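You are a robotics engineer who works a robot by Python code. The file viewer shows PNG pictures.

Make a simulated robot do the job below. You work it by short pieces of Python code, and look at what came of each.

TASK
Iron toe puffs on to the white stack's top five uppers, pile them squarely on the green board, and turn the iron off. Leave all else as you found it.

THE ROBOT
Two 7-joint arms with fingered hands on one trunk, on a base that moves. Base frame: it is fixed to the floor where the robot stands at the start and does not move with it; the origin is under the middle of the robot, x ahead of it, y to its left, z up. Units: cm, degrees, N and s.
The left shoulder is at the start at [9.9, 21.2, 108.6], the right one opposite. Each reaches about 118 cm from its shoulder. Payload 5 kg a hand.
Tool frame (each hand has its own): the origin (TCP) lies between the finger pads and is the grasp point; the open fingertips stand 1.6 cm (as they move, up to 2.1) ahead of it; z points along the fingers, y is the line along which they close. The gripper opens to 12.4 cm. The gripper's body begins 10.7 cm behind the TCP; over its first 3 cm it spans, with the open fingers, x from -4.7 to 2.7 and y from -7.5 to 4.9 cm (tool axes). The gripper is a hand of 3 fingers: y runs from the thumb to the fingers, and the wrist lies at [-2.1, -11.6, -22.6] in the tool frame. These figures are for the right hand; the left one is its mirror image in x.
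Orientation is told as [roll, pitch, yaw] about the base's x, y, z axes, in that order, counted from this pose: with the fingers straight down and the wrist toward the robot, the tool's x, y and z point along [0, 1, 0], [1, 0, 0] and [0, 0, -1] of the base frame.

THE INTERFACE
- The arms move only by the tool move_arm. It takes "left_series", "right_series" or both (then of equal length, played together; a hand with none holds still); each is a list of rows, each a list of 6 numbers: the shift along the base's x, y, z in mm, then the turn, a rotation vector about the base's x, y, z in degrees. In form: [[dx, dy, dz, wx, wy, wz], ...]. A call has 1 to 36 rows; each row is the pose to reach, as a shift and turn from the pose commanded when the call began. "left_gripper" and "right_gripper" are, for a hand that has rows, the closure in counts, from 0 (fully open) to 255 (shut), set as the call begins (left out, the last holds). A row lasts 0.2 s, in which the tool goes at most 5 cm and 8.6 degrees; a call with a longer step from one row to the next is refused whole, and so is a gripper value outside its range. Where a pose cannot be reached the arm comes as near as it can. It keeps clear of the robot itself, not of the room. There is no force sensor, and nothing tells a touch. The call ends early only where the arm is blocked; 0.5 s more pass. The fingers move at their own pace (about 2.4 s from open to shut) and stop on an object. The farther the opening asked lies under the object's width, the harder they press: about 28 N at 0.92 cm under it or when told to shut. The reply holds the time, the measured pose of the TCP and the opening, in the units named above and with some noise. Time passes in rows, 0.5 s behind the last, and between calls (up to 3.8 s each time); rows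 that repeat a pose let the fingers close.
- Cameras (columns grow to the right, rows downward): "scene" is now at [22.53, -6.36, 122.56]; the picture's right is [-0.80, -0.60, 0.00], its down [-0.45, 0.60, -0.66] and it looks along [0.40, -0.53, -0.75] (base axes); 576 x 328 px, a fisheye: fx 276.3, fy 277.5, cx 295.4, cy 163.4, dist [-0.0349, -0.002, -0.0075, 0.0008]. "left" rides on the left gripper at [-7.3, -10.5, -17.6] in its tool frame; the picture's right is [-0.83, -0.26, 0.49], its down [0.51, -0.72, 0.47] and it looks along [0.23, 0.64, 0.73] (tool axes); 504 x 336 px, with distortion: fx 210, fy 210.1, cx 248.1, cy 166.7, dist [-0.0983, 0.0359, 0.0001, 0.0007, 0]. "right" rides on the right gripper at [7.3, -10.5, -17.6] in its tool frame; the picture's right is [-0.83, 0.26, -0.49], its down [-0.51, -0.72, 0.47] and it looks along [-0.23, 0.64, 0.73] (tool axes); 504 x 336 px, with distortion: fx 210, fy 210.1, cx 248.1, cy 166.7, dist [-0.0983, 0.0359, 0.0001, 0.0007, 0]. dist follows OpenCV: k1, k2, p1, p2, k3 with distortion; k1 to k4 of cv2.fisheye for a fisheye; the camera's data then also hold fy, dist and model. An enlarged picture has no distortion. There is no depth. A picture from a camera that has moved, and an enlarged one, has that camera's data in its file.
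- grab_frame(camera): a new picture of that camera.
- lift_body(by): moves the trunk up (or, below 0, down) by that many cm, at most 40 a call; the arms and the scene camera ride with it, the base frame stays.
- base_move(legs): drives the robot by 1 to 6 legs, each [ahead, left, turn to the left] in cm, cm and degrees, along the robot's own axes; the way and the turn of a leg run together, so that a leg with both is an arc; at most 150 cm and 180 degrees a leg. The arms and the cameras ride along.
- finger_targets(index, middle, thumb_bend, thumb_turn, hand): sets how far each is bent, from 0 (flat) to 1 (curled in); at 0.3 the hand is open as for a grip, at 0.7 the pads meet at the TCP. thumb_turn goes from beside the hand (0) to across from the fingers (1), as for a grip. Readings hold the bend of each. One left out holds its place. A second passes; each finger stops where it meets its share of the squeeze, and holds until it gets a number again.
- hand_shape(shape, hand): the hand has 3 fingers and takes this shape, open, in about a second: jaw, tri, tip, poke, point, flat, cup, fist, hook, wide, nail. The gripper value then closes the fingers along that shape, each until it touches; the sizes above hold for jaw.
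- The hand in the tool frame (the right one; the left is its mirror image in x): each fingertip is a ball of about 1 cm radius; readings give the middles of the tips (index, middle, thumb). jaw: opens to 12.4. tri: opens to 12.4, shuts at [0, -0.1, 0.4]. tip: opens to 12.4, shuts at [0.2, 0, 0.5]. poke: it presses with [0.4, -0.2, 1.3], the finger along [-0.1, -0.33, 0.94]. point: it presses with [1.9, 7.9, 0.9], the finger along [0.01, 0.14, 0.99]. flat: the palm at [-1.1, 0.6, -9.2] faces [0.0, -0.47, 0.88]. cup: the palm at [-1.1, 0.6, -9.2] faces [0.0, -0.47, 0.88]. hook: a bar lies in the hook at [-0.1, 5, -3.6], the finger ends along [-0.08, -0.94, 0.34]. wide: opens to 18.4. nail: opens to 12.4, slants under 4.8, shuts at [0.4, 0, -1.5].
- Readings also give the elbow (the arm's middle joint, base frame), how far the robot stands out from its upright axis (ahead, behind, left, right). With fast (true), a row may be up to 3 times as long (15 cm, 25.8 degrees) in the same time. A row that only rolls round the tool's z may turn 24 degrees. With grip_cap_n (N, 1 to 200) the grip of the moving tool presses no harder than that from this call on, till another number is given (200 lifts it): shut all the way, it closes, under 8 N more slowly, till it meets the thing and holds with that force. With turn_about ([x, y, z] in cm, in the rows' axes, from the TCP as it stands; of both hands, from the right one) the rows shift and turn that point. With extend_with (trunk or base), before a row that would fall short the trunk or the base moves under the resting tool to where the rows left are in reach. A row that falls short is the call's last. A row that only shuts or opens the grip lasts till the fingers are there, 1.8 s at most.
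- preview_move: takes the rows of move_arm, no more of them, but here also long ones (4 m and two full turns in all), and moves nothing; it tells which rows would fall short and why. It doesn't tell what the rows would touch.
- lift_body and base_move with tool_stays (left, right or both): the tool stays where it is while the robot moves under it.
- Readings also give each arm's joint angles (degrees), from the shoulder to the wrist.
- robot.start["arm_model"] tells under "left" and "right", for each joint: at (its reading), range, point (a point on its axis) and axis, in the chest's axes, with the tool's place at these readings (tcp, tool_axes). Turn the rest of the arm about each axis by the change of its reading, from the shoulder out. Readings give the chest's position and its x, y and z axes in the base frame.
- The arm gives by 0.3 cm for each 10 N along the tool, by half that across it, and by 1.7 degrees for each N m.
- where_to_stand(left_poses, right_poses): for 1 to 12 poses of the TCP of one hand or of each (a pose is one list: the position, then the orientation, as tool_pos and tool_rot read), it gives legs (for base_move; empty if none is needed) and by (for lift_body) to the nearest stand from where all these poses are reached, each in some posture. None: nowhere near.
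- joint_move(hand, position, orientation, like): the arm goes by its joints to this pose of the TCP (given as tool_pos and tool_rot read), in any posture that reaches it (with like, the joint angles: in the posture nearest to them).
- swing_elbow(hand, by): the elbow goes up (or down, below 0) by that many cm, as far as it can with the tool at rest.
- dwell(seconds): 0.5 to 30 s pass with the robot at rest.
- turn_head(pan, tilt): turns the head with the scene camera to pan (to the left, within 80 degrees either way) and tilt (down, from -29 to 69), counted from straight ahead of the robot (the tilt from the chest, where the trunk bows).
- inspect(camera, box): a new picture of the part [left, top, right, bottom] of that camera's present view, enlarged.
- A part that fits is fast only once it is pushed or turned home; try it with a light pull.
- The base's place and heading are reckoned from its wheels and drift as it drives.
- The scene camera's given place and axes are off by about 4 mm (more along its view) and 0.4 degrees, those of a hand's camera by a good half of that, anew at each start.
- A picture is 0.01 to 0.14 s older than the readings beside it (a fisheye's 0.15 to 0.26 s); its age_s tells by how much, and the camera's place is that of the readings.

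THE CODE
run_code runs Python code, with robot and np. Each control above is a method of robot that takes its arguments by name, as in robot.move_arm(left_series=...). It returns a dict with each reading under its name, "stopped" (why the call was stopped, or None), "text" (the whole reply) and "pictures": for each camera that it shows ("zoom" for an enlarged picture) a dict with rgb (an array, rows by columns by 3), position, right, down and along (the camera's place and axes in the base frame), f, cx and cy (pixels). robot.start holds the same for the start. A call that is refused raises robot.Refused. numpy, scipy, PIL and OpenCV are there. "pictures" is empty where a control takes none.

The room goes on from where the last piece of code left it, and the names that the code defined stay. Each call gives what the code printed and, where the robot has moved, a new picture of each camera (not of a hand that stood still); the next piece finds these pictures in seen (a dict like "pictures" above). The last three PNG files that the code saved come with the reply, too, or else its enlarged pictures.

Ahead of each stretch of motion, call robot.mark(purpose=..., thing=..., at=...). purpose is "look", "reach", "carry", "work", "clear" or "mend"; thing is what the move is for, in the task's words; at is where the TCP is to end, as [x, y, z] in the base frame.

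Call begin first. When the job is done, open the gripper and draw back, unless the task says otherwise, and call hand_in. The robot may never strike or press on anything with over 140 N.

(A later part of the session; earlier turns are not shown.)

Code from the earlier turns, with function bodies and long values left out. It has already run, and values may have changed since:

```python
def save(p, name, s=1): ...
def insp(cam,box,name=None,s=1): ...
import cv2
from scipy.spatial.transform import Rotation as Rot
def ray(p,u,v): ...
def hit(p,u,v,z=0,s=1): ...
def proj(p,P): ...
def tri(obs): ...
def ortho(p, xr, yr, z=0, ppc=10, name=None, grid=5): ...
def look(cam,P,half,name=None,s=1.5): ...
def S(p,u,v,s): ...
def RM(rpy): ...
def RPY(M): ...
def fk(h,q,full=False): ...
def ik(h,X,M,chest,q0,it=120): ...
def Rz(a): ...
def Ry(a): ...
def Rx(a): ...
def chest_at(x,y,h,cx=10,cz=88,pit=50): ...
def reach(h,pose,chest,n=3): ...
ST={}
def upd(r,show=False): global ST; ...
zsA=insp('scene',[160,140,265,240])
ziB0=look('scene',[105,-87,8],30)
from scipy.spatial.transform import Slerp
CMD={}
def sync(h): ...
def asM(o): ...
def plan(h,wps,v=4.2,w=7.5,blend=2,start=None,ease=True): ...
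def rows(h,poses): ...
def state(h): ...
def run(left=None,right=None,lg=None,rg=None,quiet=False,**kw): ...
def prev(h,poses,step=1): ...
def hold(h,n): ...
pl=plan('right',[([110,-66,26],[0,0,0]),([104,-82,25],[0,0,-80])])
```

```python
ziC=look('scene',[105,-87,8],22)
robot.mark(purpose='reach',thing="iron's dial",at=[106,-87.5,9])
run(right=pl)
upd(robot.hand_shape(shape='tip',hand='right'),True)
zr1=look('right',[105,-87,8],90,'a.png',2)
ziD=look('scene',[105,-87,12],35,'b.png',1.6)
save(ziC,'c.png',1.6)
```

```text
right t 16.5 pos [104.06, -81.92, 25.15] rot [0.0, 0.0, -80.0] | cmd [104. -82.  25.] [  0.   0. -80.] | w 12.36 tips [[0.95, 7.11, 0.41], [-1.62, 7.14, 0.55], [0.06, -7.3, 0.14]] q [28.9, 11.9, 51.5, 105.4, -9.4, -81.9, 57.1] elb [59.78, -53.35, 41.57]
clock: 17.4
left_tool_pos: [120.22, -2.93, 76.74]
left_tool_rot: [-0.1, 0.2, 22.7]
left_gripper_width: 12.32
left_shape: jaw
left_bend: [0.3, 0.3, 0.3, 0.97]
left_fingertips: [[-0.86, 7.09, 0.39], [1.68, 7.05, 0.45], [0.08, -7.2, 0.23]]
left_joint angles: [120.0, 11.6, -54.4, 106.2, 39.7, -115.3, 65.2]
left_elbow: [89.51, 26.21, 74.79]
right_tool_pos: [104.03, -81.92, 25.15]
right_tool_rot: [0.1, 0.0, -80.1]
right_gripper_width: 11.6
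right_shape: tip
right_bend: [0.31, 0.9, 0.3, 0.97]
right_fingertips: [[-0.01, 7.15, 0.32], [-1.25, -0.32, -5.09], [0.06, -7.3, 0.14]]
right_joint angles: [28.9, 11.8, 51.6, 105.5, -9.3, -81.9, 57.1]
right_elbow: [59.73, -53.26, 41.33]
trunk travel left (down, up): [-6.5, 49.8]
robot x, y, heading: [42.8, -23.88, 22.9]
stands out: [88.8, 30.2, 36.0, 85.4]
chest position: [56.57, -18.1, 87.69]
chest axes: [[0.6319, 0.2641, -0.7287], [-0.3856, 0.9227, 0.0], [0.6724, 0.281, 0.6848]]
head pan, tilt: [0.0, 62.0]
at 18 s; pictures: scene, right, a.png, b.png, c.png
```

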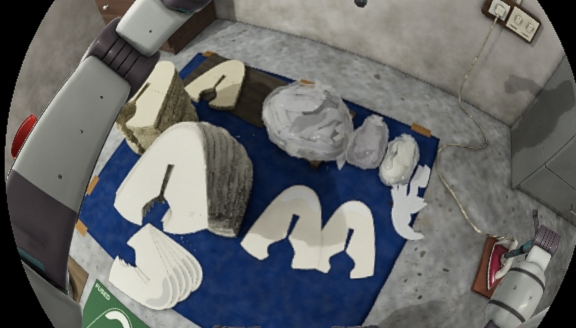

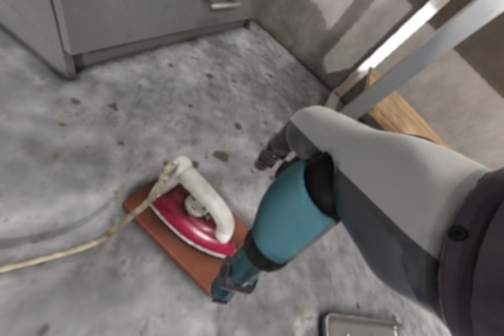

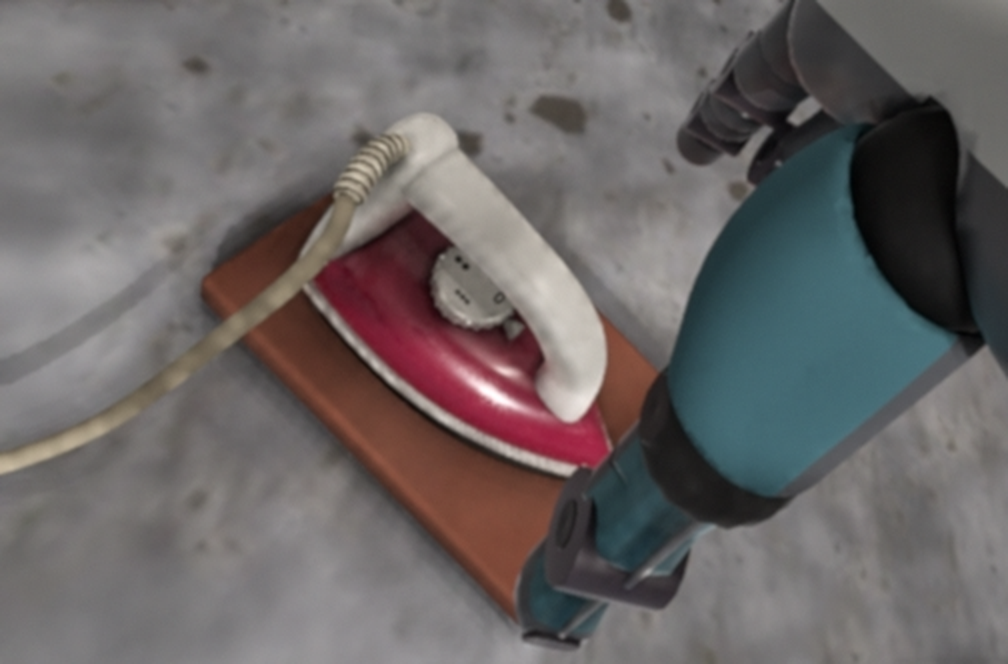

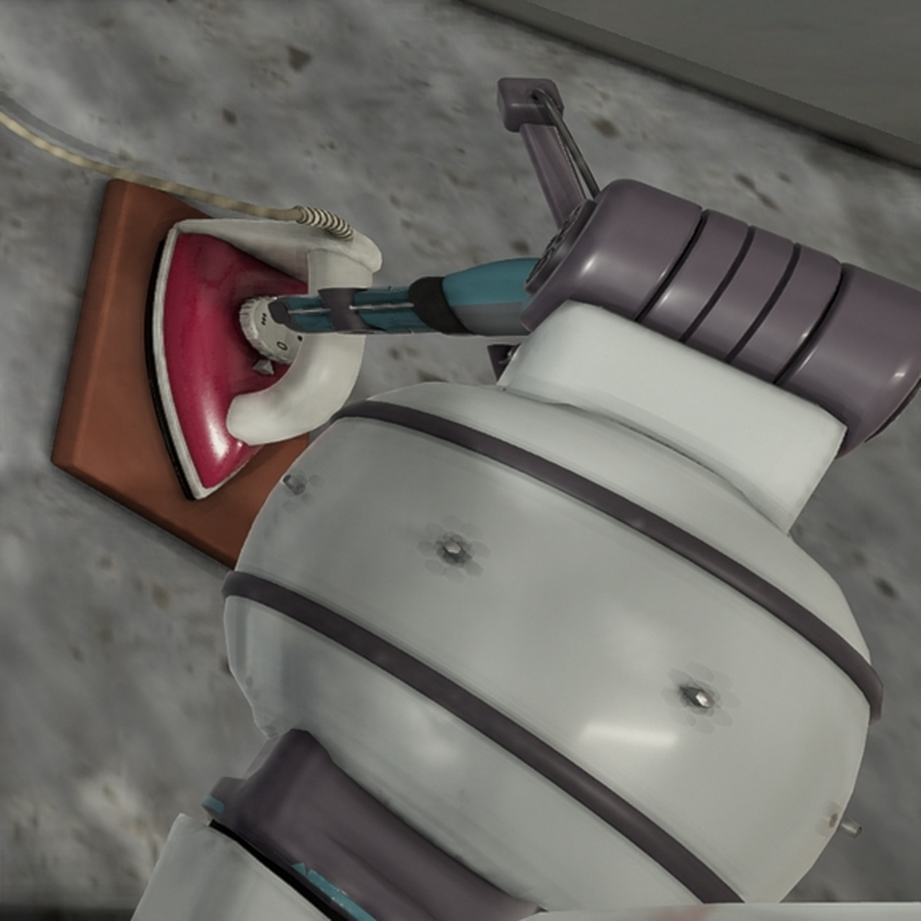

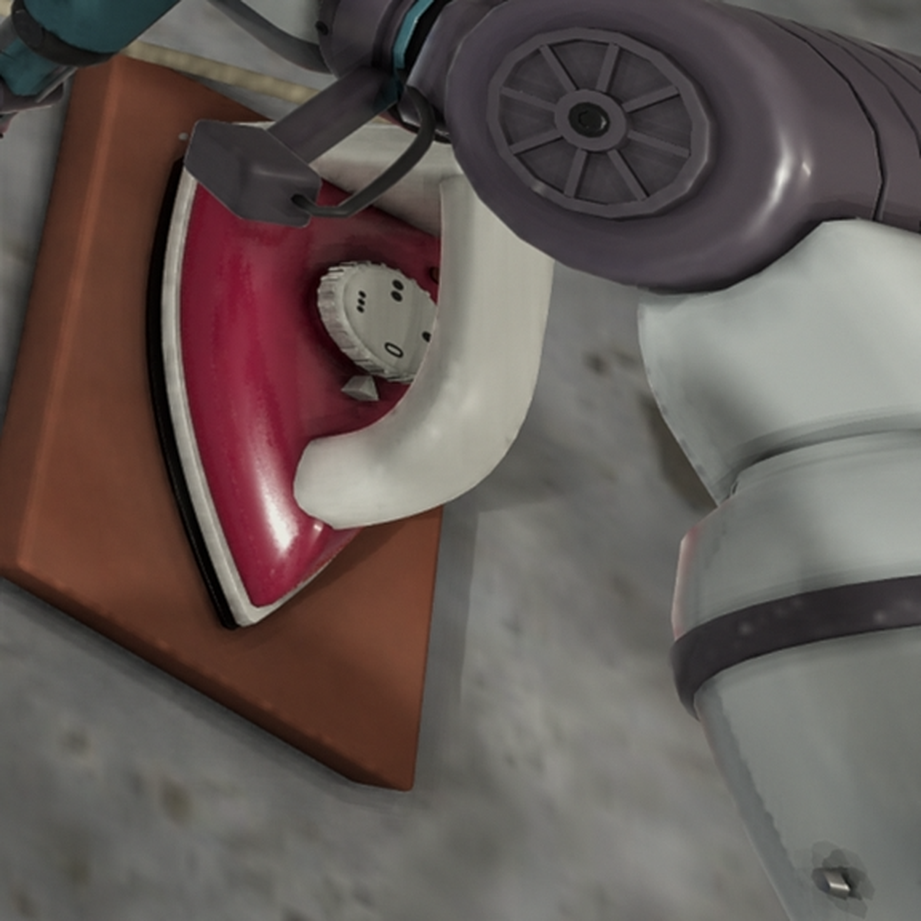

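```python
zr2=insp('right',[145,150,245,260],'a.png',2)
zr3=insp('right',[175,185,225,230],'b.png',2)
ziE=look('scene',[105,-87,9],12,'c.png',1.8)
```

```text
at 21 s; pictures: a.png, b.png, c.png
```

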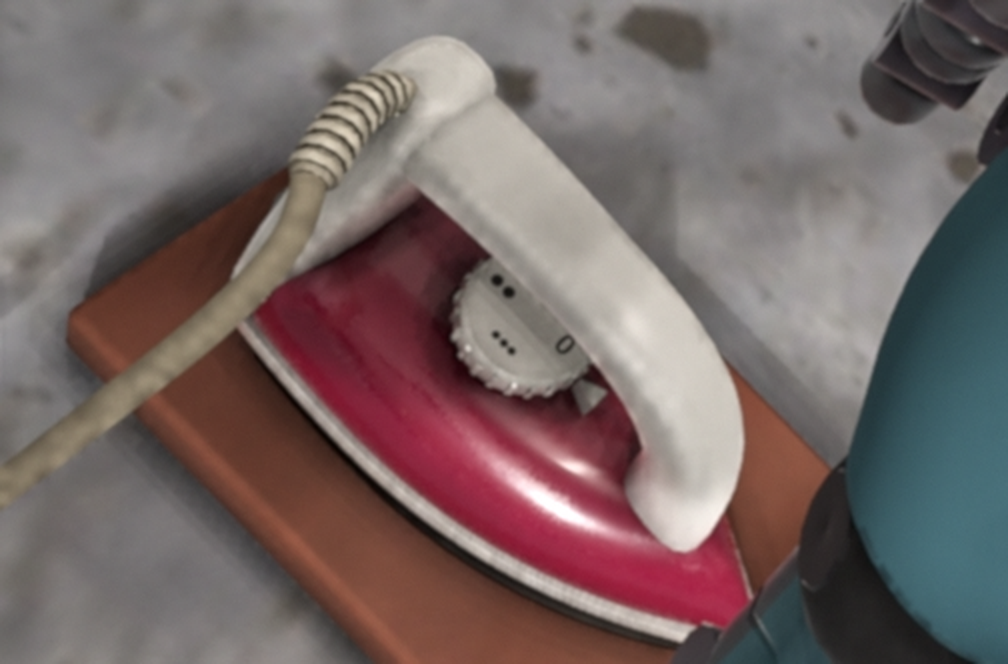

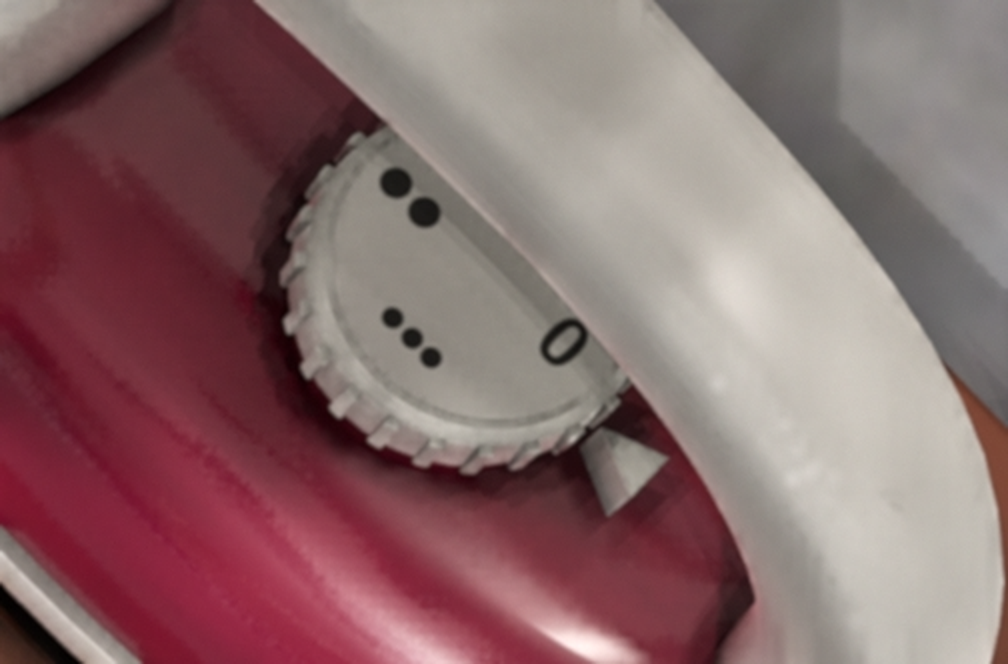

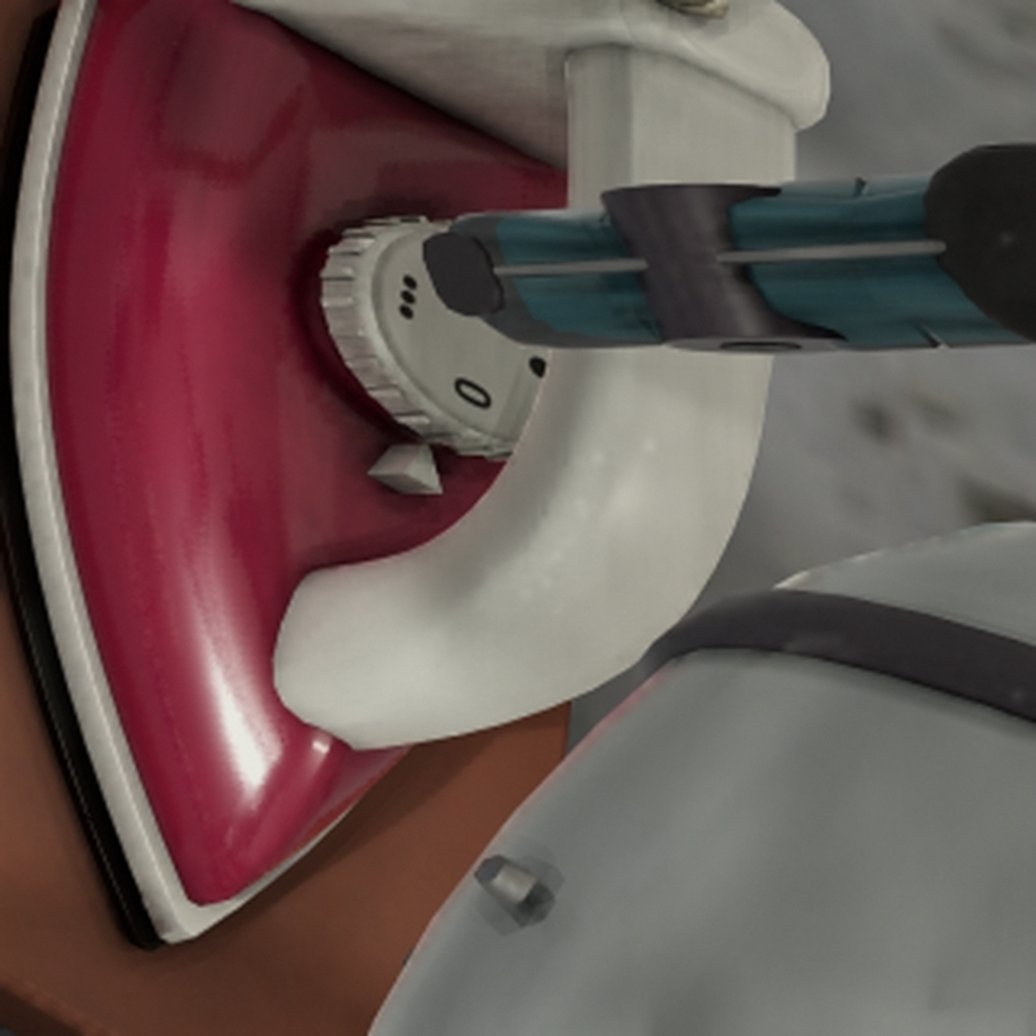

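```python
for k,obs in {'0':[S(zr3,564,341,2),S(ziE,472,393,1.8)],'3':[S(zr3,412,338,2),S(ziE,408,297,1.8)],'2':[S(zr3,410,198,2),S(ziC,398,291,1.6)],
 'pL':[S(zr3,609,516,2),S(ziE,368,475,1.8)],'pR':[S(zr3,668,458,2),S(ziE,441,493,1.8)],'spring':[S(zr2,312,175,2),S(ziD,300,214,1.6)],'neck':[S(zr2,683,551,2),S(ziE,325,738,1.8)],
 'brickRL':[S(zr2,72,312,2),S(ziD,126,182,1.6)],'hrear':[S(zr2,497,97,2),S(ziE,797,128,1.8)],'hrear2':[S(zr2,405,172,2),S(ziE,568,62,1.8)]}.items():
    X,e=tri(obs);print(k,X,np.round(e,2))
ortho(zr2,(92,118),(-100,-76),8.6,36,'a.png',grid=2)
ortho(ziC,(92,118),(-100,-76),8.6,36,'b.png',grid=2);
```

```text
0 [106.55 -86.34   9.87] [0.24 0.24]
3 [107.99 -85.27   9.84] [0.25 0.25]
2 [109.01 -86.51  10.02] [0.28 0.28]
pL [104.73 -85.74   8.15] [0.24 0.24]
pR [104.63 -86.37   9.01] [0.23 0.23]
spring [114.08 -83.07  15.71] [0.27 0.27]
neck [ 99.61 -84.85   7.46] [0.14 0.14]
brickRL [118.5  -81.79   1.74] [0.13 0.13]
hrear [112.26 -88.31  14.84] [0.25 0.25]
hrear2 [112.95 -86.24  12.52] [0.23 0.23]
at 21 s; pictures: a.png, b.png
```

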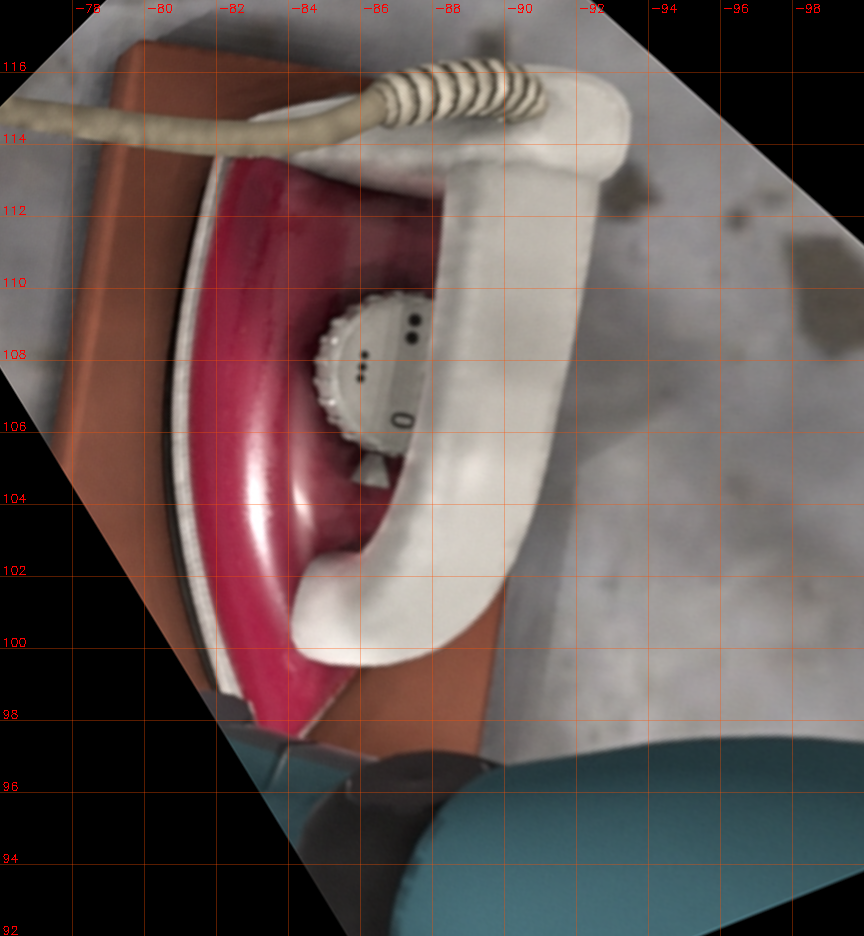

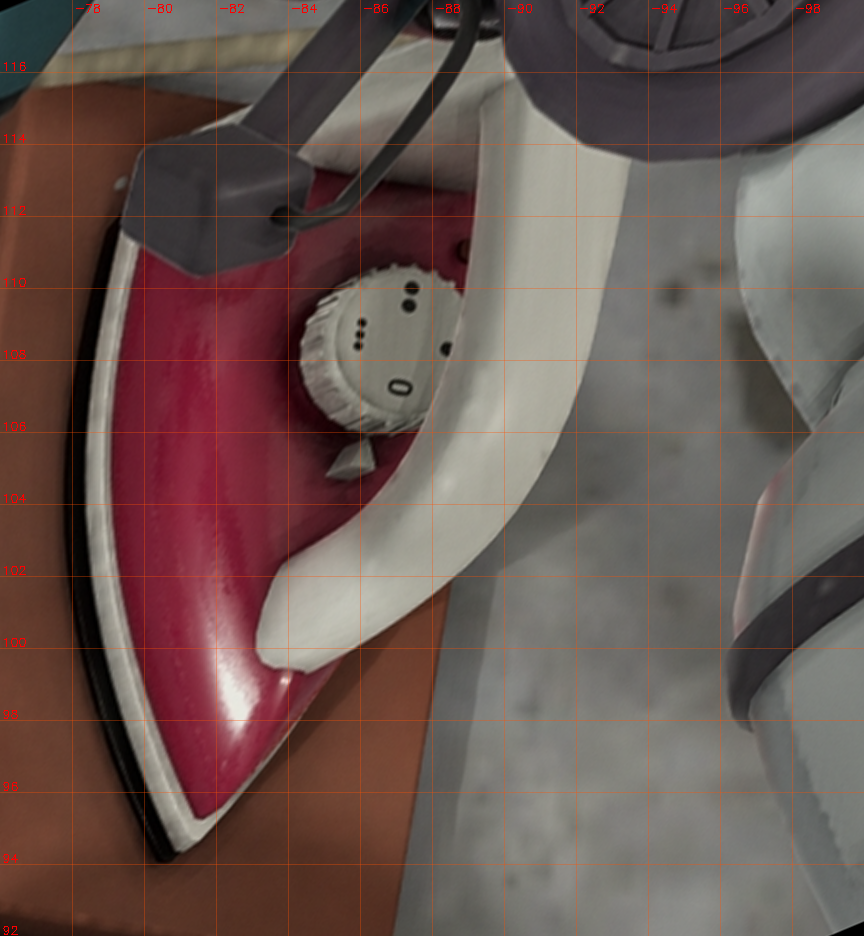

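```python
def chest(): return (np.array(ST['chest position']),np.array(ST['chest axes']).T)
D=np.array([107.7,-86.45,9.7])
pl=plan('right',[([D[0],D[1],19],[0,0,-68]),(D,[0,0,-68]),(D,[0,0,-133])])
prev('right',pl)
q=ST['right_joint angles']
for P,M in pl[::3]+pl[-1:]:
    q,e,el=ik('right',P,M,chest(),q);print(P,RPY(M),q.round(0),round(e,2),el)
```

```text
every row is in reach
right fingertips at the last pose, as now bent (base frame): [[102.8, -91.6, 9.5], [107.1, -85.3, 15.5], [112.6, -81.1, 9.6]]
[104.51 -82.61  24.17] [  0.     0.   -78.35] [ 29.  13.  51. 104.  -8. -80.  56.] 0.0 [ 59.8  -53.96  41.74]
[107.7  -86.44  14.88] [  0.     0.   -68.01] [ 29.  17.  48.  86.  -3. -62.  51.] 0.0 [ 61.96 -57.03  42.77]
[107.7  -86.45   9.7 ] [  0.     0.   -81.04] [ 36.  15.  50.  78. -14. -62.  63.] 0.01 [ 66.24 -53.58  41.17]
[107.7  -86.45   9.7 ] [   0.      0.   -103.34] [ 45.  14.  54.  73. -26. -73.  78.] 0.0 [ 72.12 -50.51  40.57]
[107.7  -86.45   9.7 ] [   0.      0.   -125.62] [ 53.  16.  58.  66. -34. -83.  93.] 0.0 [ 78.32 -49.46  41.54]
[107.7  -86.45   9.7 ] [   0.    0. -133.] [ 55.  17.  60.  63. -36. -86.  99.] 0.0 [ 80.32 -49.55  42.17]
at 23 s; pictures: scene
```

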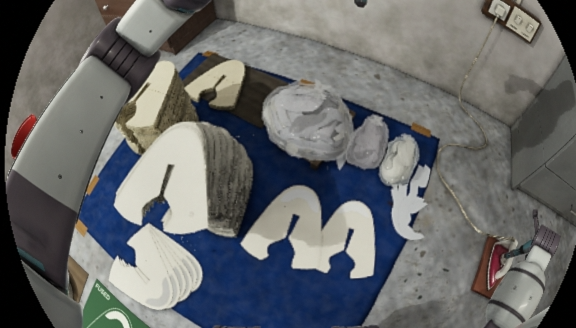

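```python
upd(robot.finger_targets(index=0.48,middle=0.12,thumb_bend=0.48,hand='right'))
run(right=plan('right',[([D[0],D[1],16.5],[0,0,-68])]))
zr4=look('right',D,60,'a.png',2)
ziF=look('scene',[107,-87,13],22,'b.png',1.6)
```

```text
right t 27.7 pos [107.73, -86.25, 16.83] rot [0.0, 0.0, -68.1] | cmd [107.7  -86.45  16.5 ] [  0.   0. -68.] | w 7.51 tips [[0.81, 4.33, 0.47], [-1.5, 7.14, -0.61], [0.37, -4.59, 0.34]] q [28.8, 17.2, 49.2, 89.0, -2.8, -64.1, 50.5] elb [61.71, -57.08, 42.94]
at 28 s; pictures: scene, right, a.png, b.png
```

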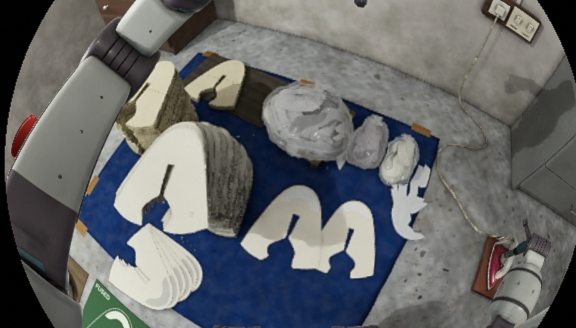

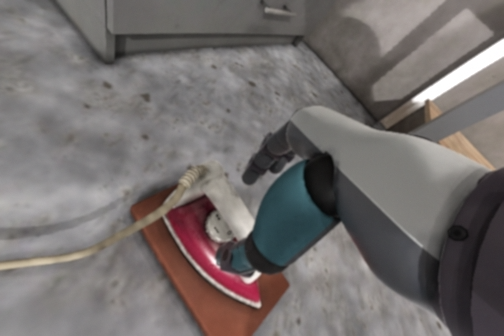

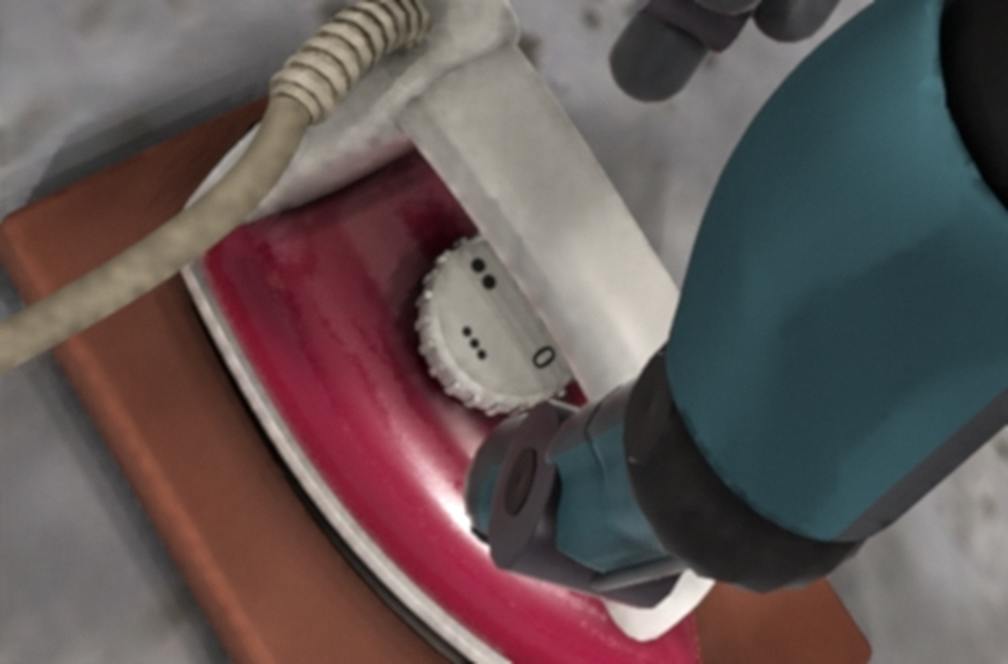

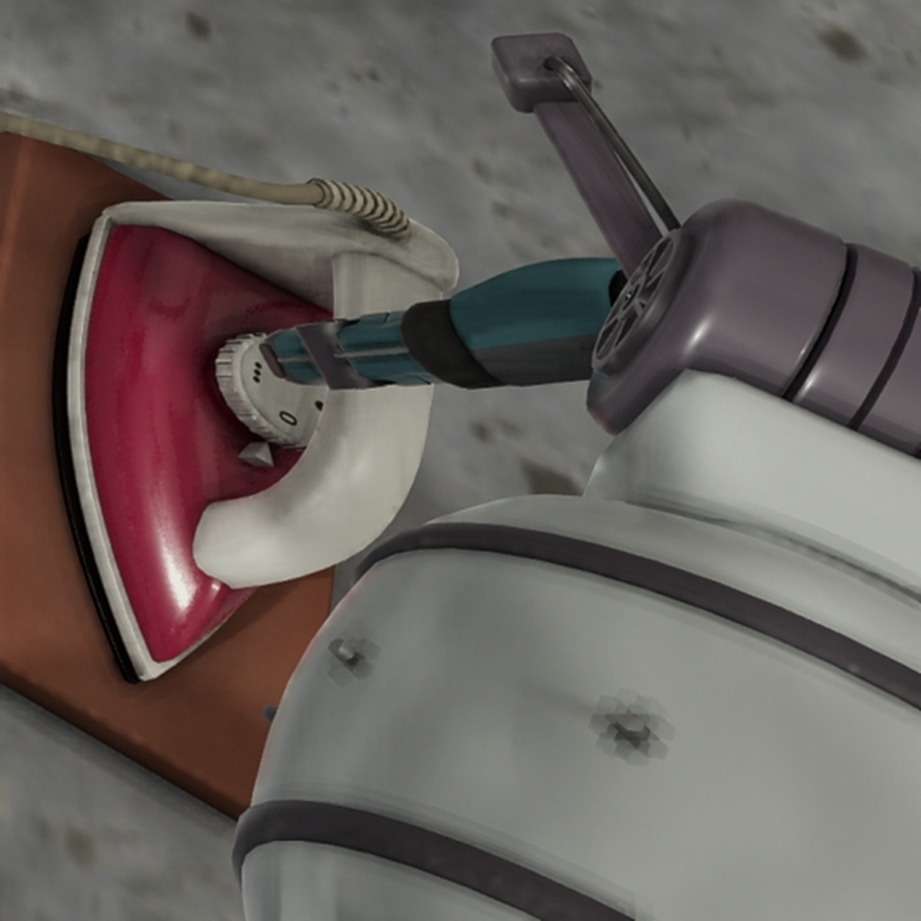

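```python
r=robot.grab_frame(camera='right'); print(r['text'][:1500])
for k,obs in {'0':[S(zr3,564,341,2),S(zr4,543,357,2)],'3':[S(zr3,412,338,2),S(zr4,474,343,2)],'2a':[S(zr3,396,183,2),S(zr4,478,265,2)],'2b':[S(zr3,424,212,2),S(zr4,489,282,2)],'hrear':[S(zr2,497,97,2),S(zr4,519,47,2)]}.items():
    X,e=tri(obs);print(k,X,np.round(e,2))
print(zr3['position'],zr4['position'])
print(tri([S(zr4,543,357,2),S(ziF,288,418,1.6)]),tri([S(zr4,474,343,2),S(ziF,258,373,1.6)]))
ortho(zr4,(103,113),(-91,-81),9.7,80,'a.png',grid=1);
```

```text
taken
0 [106.19 -87.75   7.36] [0.05 0.05]
3 [107.72 -86.68   7.15] [0.05 0.05]
2a [109.07 -88.57   6.47] [0.03 0.03]
2b [108.56 -88.21   6.98] [0.04 0.04]
hrear [112.51 -90.63  11.7 ] [0.05 0.05]
[109.13 -70.29  42.79] [110.47 -73.72  34.48]
(array([106.64, -86.29,   9.82]), [0.139172203011212, 0.13917220301119862]) (array([108.07, -85.24,   9.79]), [0.14407509640242294, 0.14407509640242813])
at 28 s; pictures: a.png
```

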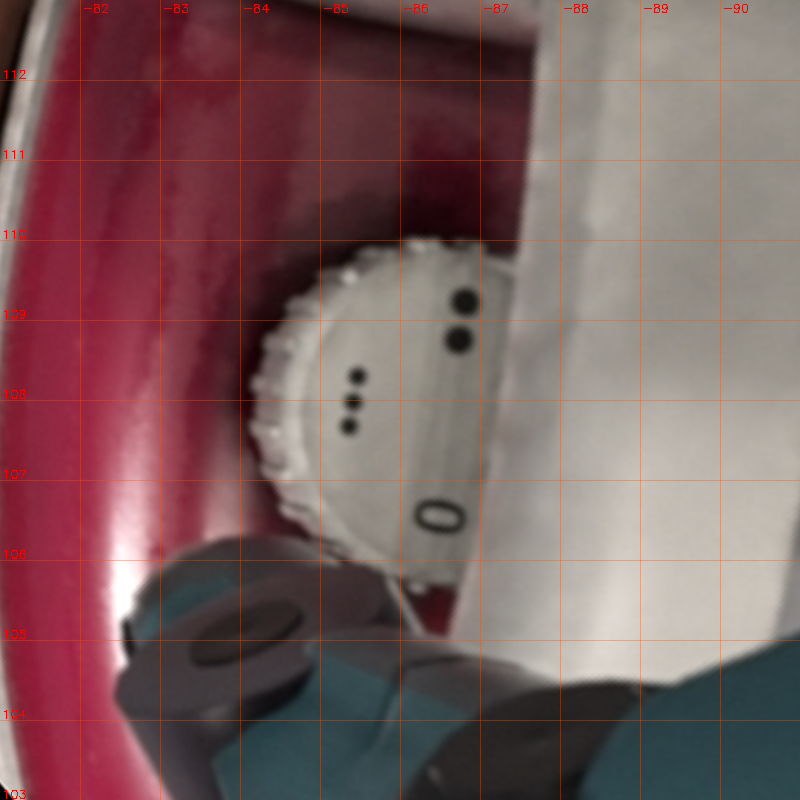

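```python
zfr=insp('right',[0,60,260,336]); zfs=look('scene',[122,-82,0],45)
A=ortho(zfr,(100,145),(-110,-60),0,14,'a.png');B=ortho(zfs,(100,145),(-110,-60),0,14,'b.png')
def gray(a):
    g=cv2.cvtColor(a,cv2.COLOR_RGB2GRAY).astype(np.float32); return cv2.GaussianBlur(g,(0,0),1.5)-cv2.GaussianBlur(g,(0,0),12)
def match(A,B,xr,yr,ppc,c,half,srch=2.5):
    r0=int((xr[1]-c[0])*ppc);c0=int((yr[1]-c[1])*ppc);h=int(half*ppc);s=int(srch*ppc)
    T=gray(A)[r0-h:r0+h,c0-h:c0+h];I=gray(B)[r0-h-s:r0+h+s,c0-h-s:c0+h+s]
    m=cv2.matchTemplate(I,T,cv2.TM_CCOEFF_NORMED);_,mx,_,l=cv2.minMaxLoc(m)
    return np.array([-(l[1]-s)/ppc,-(l[0]-s)/ppc]),mx
for c in [(110,-70),(113,-72),(128,-75),(128,-85),(128,-95),(135,-80),(125,-100)]:
    print(c,match(A,B,(100,145),(-110,-60),14,c,4))
```

```text
(110, -70) (array([-2.5,  1.5]), 0.26200929284095764)
(113, -72) (array([ 0.57, -0.07]), 0.3799109160900116)
(128, -75) (array([0.64, 0.14]), 0.3363491892814636)
(128, -85) (array([0.64, 0.  ]), 0.9795398116111755)
(128, -95) (array([0.64, 0.  ]), 0.9852712750434875)
(135, -80) (array([0.64, 0.  ]), 0.9808530807495117)
(125, -100) (array([ 0.79, -0.07]), 0.340190052986145)
at 28 s; pictures: a.png, b.png
```

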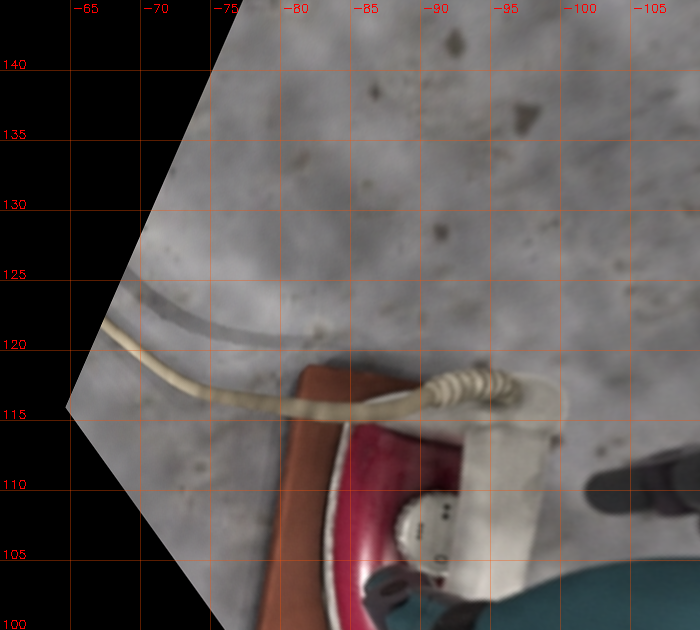

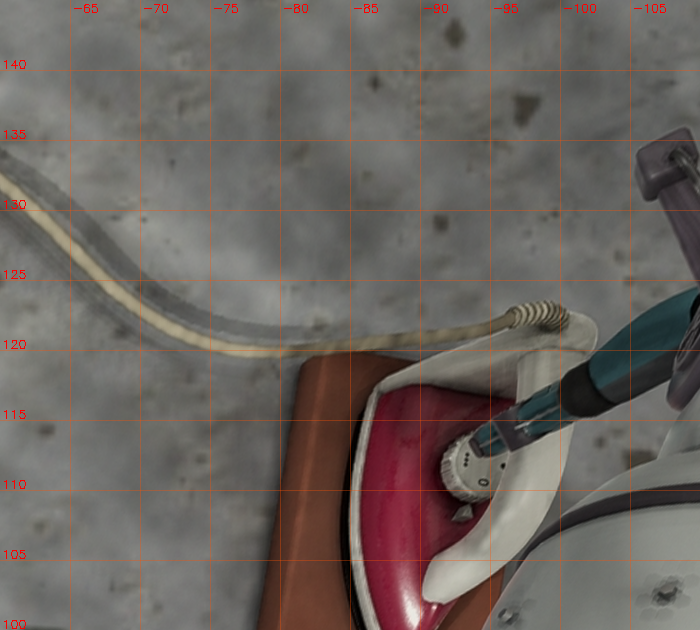

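```python
def sh(p,d):
    q=dict(p);q['position']=np.array(p['position'])+np.array(d);return q
dS=[-0.62,0,0]
print(tri([S(zr4,543,357,2),S(sh(ziF,dS),288,418,1.6)]),tri([S(zr4,474,343,2),S(sh(ziF,dS),258,373,1.6)]))
for k,obs in {'0':[S(zr3,564,341,2),S(sh(ziE,dS),472,393,1.8)],'3':[S(zr3,412,338,2),S(sh(ziE,dS),408,297,1.8)],'2':[S(zr3,410,198,2),S(sh(ziC,dS),398,291,1.6)],
 'pL':[S(zr3,609,516,2),S(sh(ziE,dS),368,475,1.8)],'pR':[S(zr3,668,458,2),S(sh(ziE,dS),441,493,1.8)],'spring':[S(zr2,312,175,2),S(sh(ziD,dS),300,214,1.6)],
 'brickRL':[S(zr2,72,312,2),S(sh(ziD,dS),126,182,1.6)],'hrear':[S(zr2,497,97,2),S(sh(ziE,dS),797,128,1.8)],'hrear2':[S(zr2,405,172,2),S(sh(ziE,dS),568,62,1.8)]}.items():
    X,e=tri(obs);print(k,X,np.round(e,2))
zr5=insp('right',[215,270,295,336],'a.png',2)
```

```text
(array([106.42, -86.9 ,   8.91]), [0.005708110021913045, 0.0057081100219284866]) (array([107.88, -85.83,   8.88]), [0.02330948330073179, 0.02330948330078857])
0 [106.37 -86.97   8.92] [0.07 0.07]
3 [107.84 -85.86   8.91] [0.06 0.06]
2 [108.9  -87.18   9.02] [0.09 0.09]
pL [104.5  -86.31   7.26] [0.06 0.06]
pR [104.41 -86.97   8.1 ] [0.07 0.07]
spring [114.07 -83.66  14.83] [0.04 0.04]
brickRL [118.39 -82.07   1.19] [0.14 0.14]
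hrear [112.31 -89.31  13.57] [0.09 0.09]
hrear2 [112.94 -86.98  11.47] [0.03 0.03]
at 28 s; pictures: a.png
```

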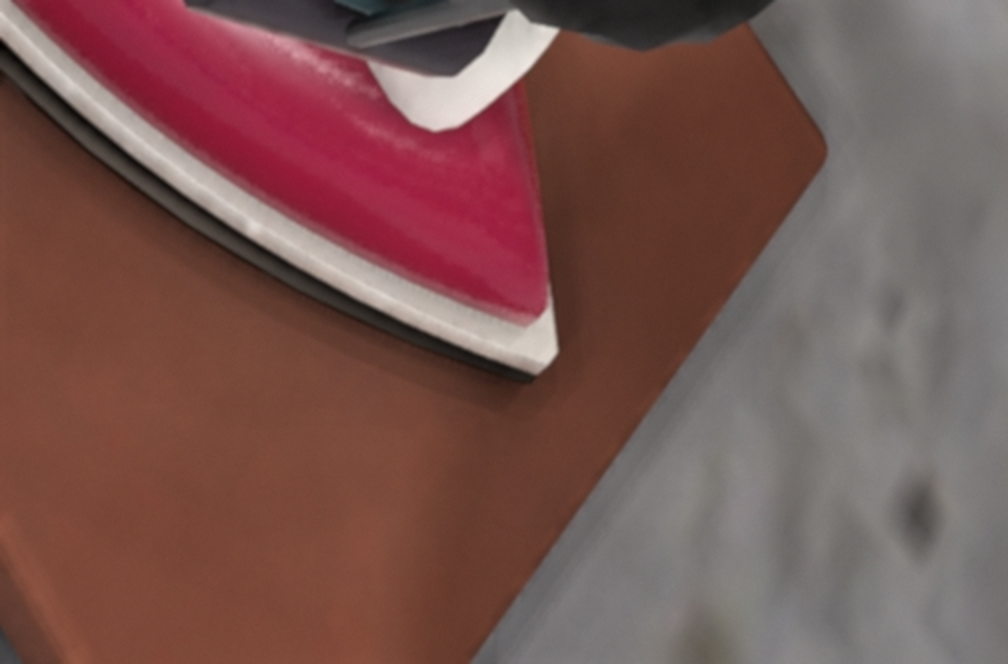

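```python
DC=np.array([107.63,-87.05,8.5])
def dialpose(yaw,dz=0):
    M=RM([0,0,yaw]); return (DC-M@np.array([0.55,-0.05,0.45])+[0,0,dz],M)
def settle(pl,n=1): return pl+[pl[-1]]*n
run(right=settle(plan('right',[dialpose(-68,5.5),dialpose(-68)+(2.0,)])))
zr6=look('right',DC,60,'a.png',2)
ziG=look('scene',[107,-87,11],20,'b.png',1.6)
```

```text
right t 29.6 pos [107.15, -87.16, 9.02] rot [0.1, -0.1, -68.1] | cmd [107.14 -87.3    8.95] [  0.   0. -68.] | w 7.5 tips [[0.81, 4.33, 0.47], [-1.55, 10.57, -0.54], [0.37, -4.59, 0.34]] q [31.2, 17.0, 48.0, 77.5, -5.5, -54.0, 52.2] elb [63.56, -56.16, 42.44]
at 30 s; pictures: scene, right, a.png, b.png
```

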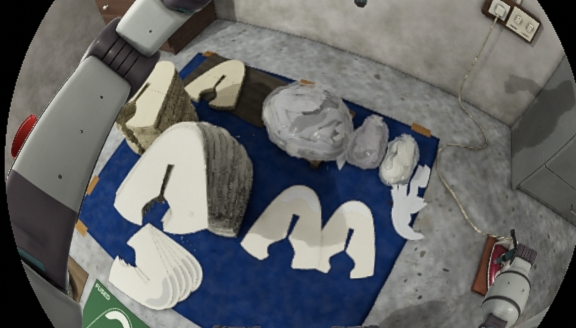

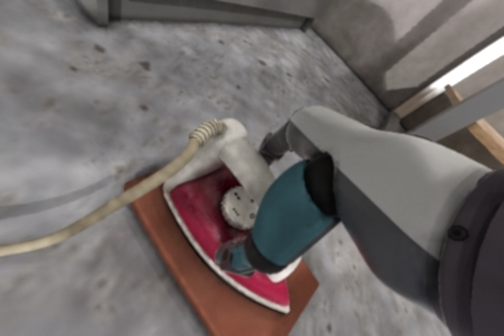

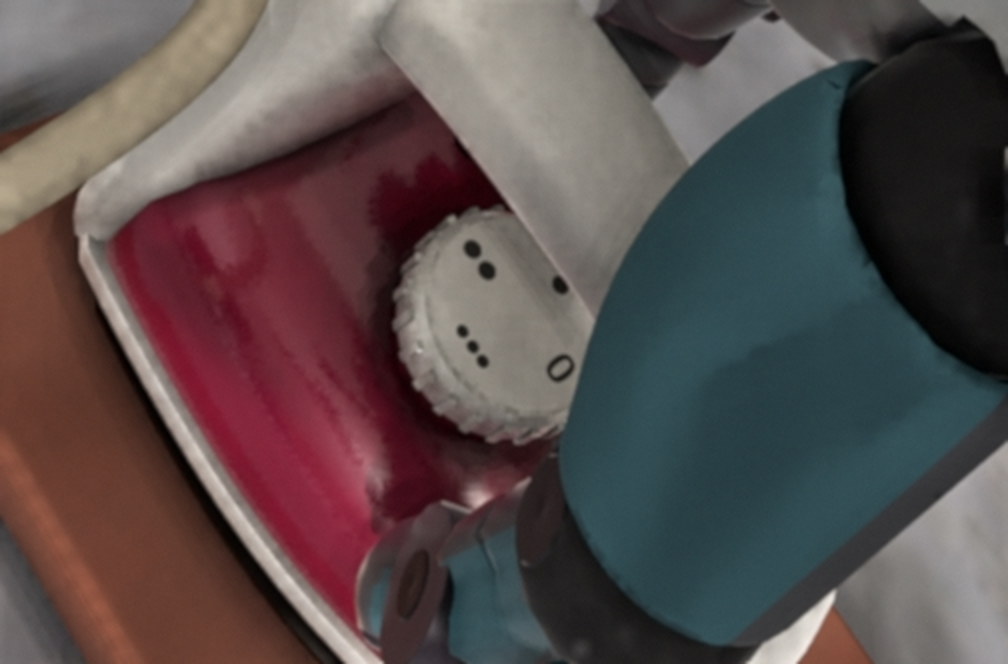

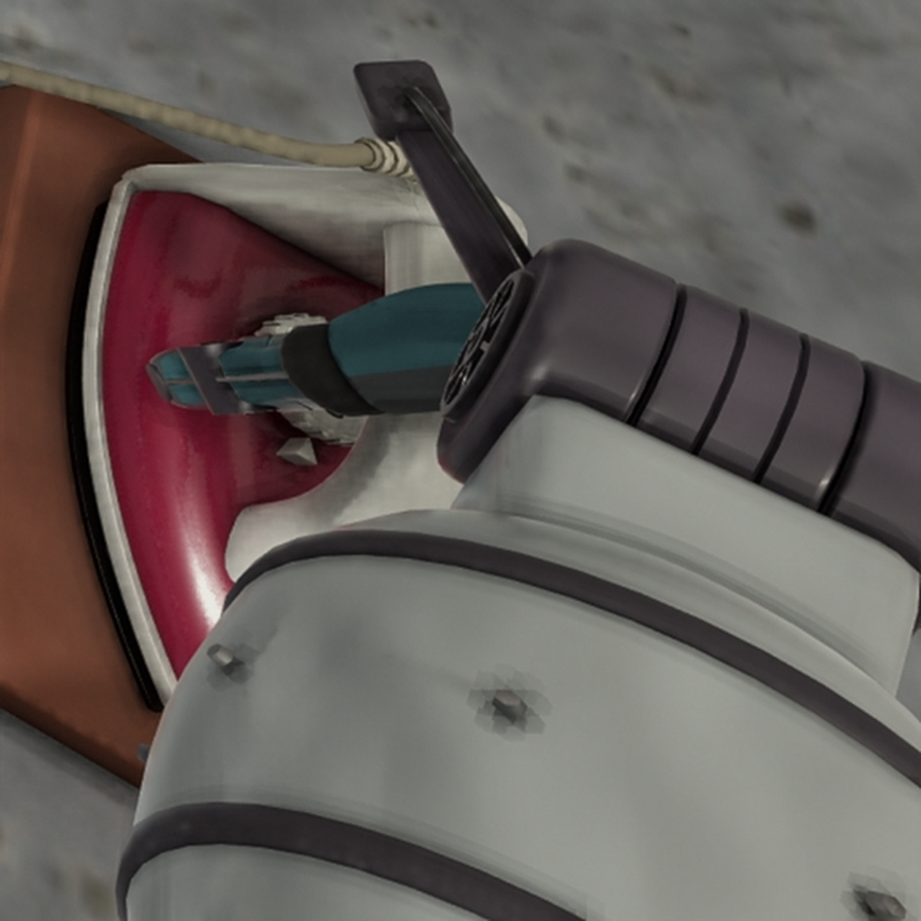

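```python
for k,obs in {'0':[S(zr3,564,341,2),S(zr4,543,357,2),S(zr6,560,368,2)],'3':[S(zr3,412,338,2),S(zr4,474,343,2),S(zr6,473,346,2)],'2a':[S(zr3,396,183,2),S(zr4,478,265,2),S(zr6,472,248,2)],'2b':[S(zr3,424,212,2),S(zr4,489,282,2),S(zr6,487,270,2)]}.items():
    X,e=tri(obs);print(k,X,np.round(e,2))
for u,v in [(560,368),(473,346),(480,259),(561,285)]: print(hit(zr6,u,v,8.9,2))
```

```text
0 [106.41 -86.85   9.19] [0.08 0.1  0.04]
3 [107.88 -85.68   9.32] [0.08 0.09 0.04]
2a [109.16 -87.1    9.34] [0.09 0.08 0.04]
2b [108.67 -87.01   9.34] [0.08 0.08 0.04]
[106.36 -87.09   8.9 ]
[107.85 -85.99   8.9 ]
[108.91 -87.41   8.9 ]
[107.41 -88.44   8.9 ]
at 30 s; pictures: none, as the robot has not moved
```

```python
robot.mark(purpose='work',thing="iron's dial",at=[107.6,-87,9])
r=upd(robot.finger_targets(index=0.62,thumb_bend=0.62,hand='right')); state('right'); print(ST['right_bend'])
def dialturn(y0,y1,rate=6):
    n=int(np.ceil(abs(y1-y0)/rate))+1
    s=np.linspace(0,1,n+1)[1:]; s=0.5*s+0.5*(s*s*(3-2*s))
    return [dialpose(y0+(y1-y0)*k) for k in s]
run(right=settle(dialturn(-68,-128)))
zr7=look('right',DC,60,'a.png',2)
ziG=look('scene',[107,-87,11],20,'b.png',1.6)
```

```text
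right t 30.8 pos [107.16, -87.17, 9.05] rot [0.1, -0.1, -68.2] | cmd [107.14 -87.3    8.95] [  0.   0. -68.] | w 4.28 tips [[0.96, 2.7, 0.59], [-1.47, 10.93, -0.64], [0.74, -3.08, 0.4]] q [31.3, 17.0, 48.1, 77.6, -5.5, -54.1, 52.3] elb [63.37, -55.96, 42.71]
[0.58, 0.12, 0.46, 0.98]
right t 33.4 pos [107.13, -86.8, 9.1] rot [0.4, 0.1, -127.8] | cmd [107.17 -86.75   8.95] [   0.    0. -128.] | w 4.28 tips [[0.96, 2.7, 0.59], [-1.47, 10.93, -0.64], [0.5, -3.01, 0.59]] q [52.8, 16.1, 58.7, 64.9, -34.1, -83.2, 95.2] elb [78.06, -49.52, 41.6]
at 33 s; pictures: scene, right, a.png, b.png
```

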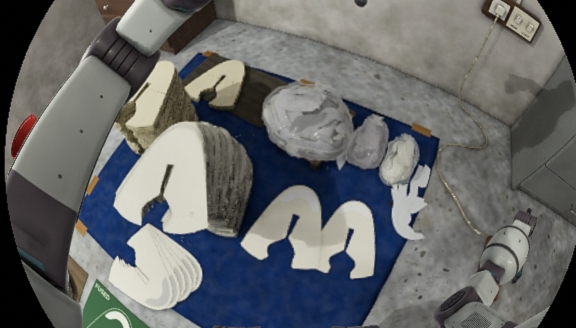

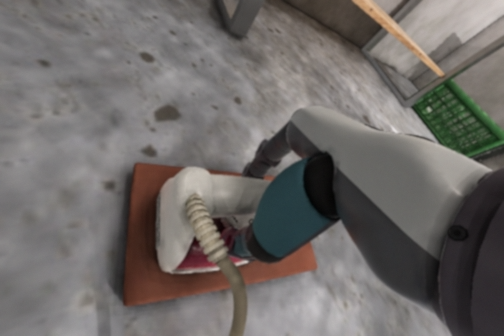

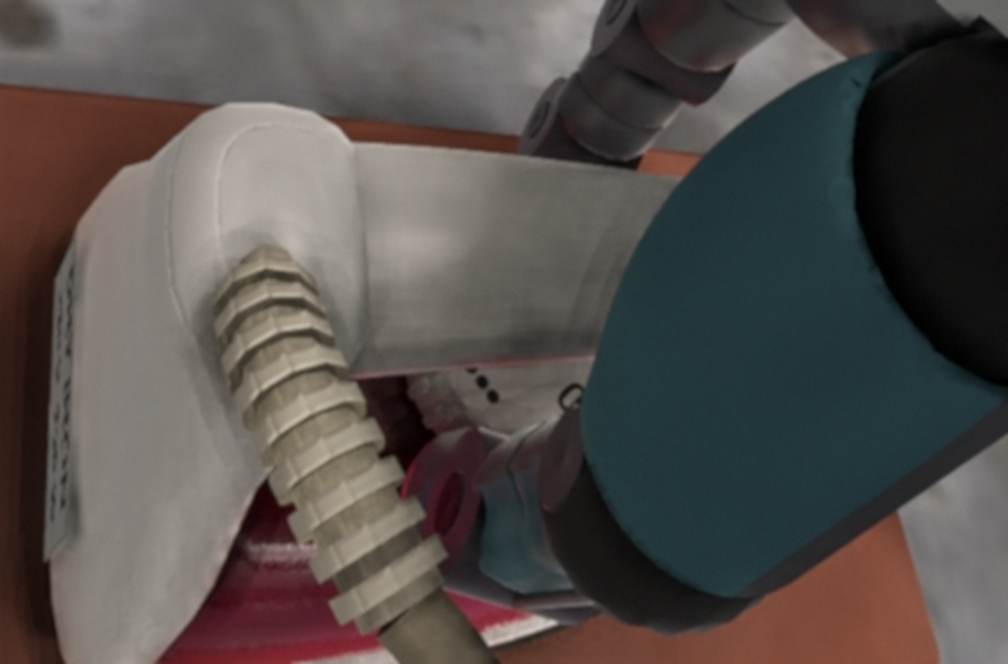

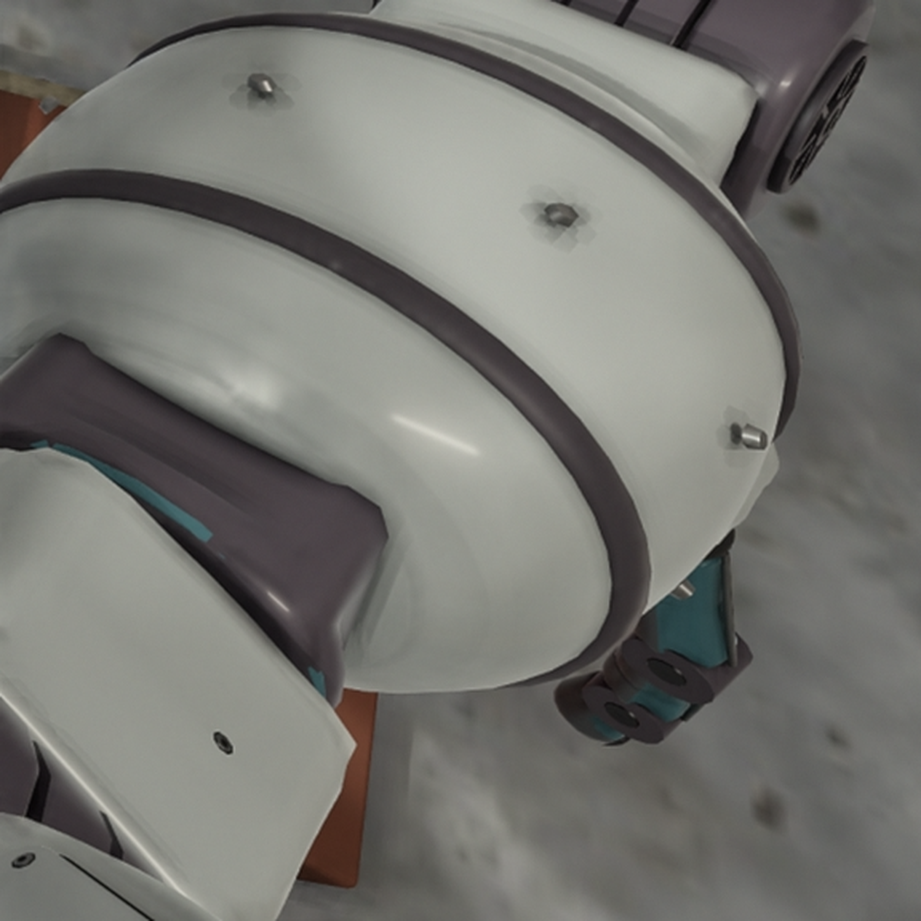

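```python
upd(robot.finger_targets(index=0.49,thumb_bend=0.47,hand='right')); state('right')
run(right=settle(dialturn(-128,-68,6.8)))
zr8=look('right',DC,60,'a.png',2)
ortho(zr8,(103,113),(-92,-82),9.2,80,'b.png',grid=1);
```

```text
right t 34.6 pos [107.13, -86.81, 9.1] rot [0.3, 0.1, -128.2] | cmd [107.17 -86.75   8.95] [   0.    0. -128.] | w 7.49 tips [[0.92, 4.23, 0.51], [-1.47, 10.93, -0.64], [0.25, -4.73, 0.35]] q [53.0, 16.2, 58.7, 64.6, -34.2, -83.4, 95.5] elb [78.66, -49.6, 41.77]
right t 37.1 pos [107.14, -87.23, 9.06] rot [-0.3, -0.1, -67.9] | cmd [107.14 -87.3    8.95] [  0.   0. -68.] | w 7.49 tips [[0.88, 4.27, 0.59], [-1.47, 10.93, -0.64], [0.25, -4.73, 0.35]] q [31.6, 16.9, 48.4, 77.5, -6.0, -54.2, 51.6] elb [63.41, -55.86, 42.4]
at 37 s; pictures: scene, right, a.png, b.png
```

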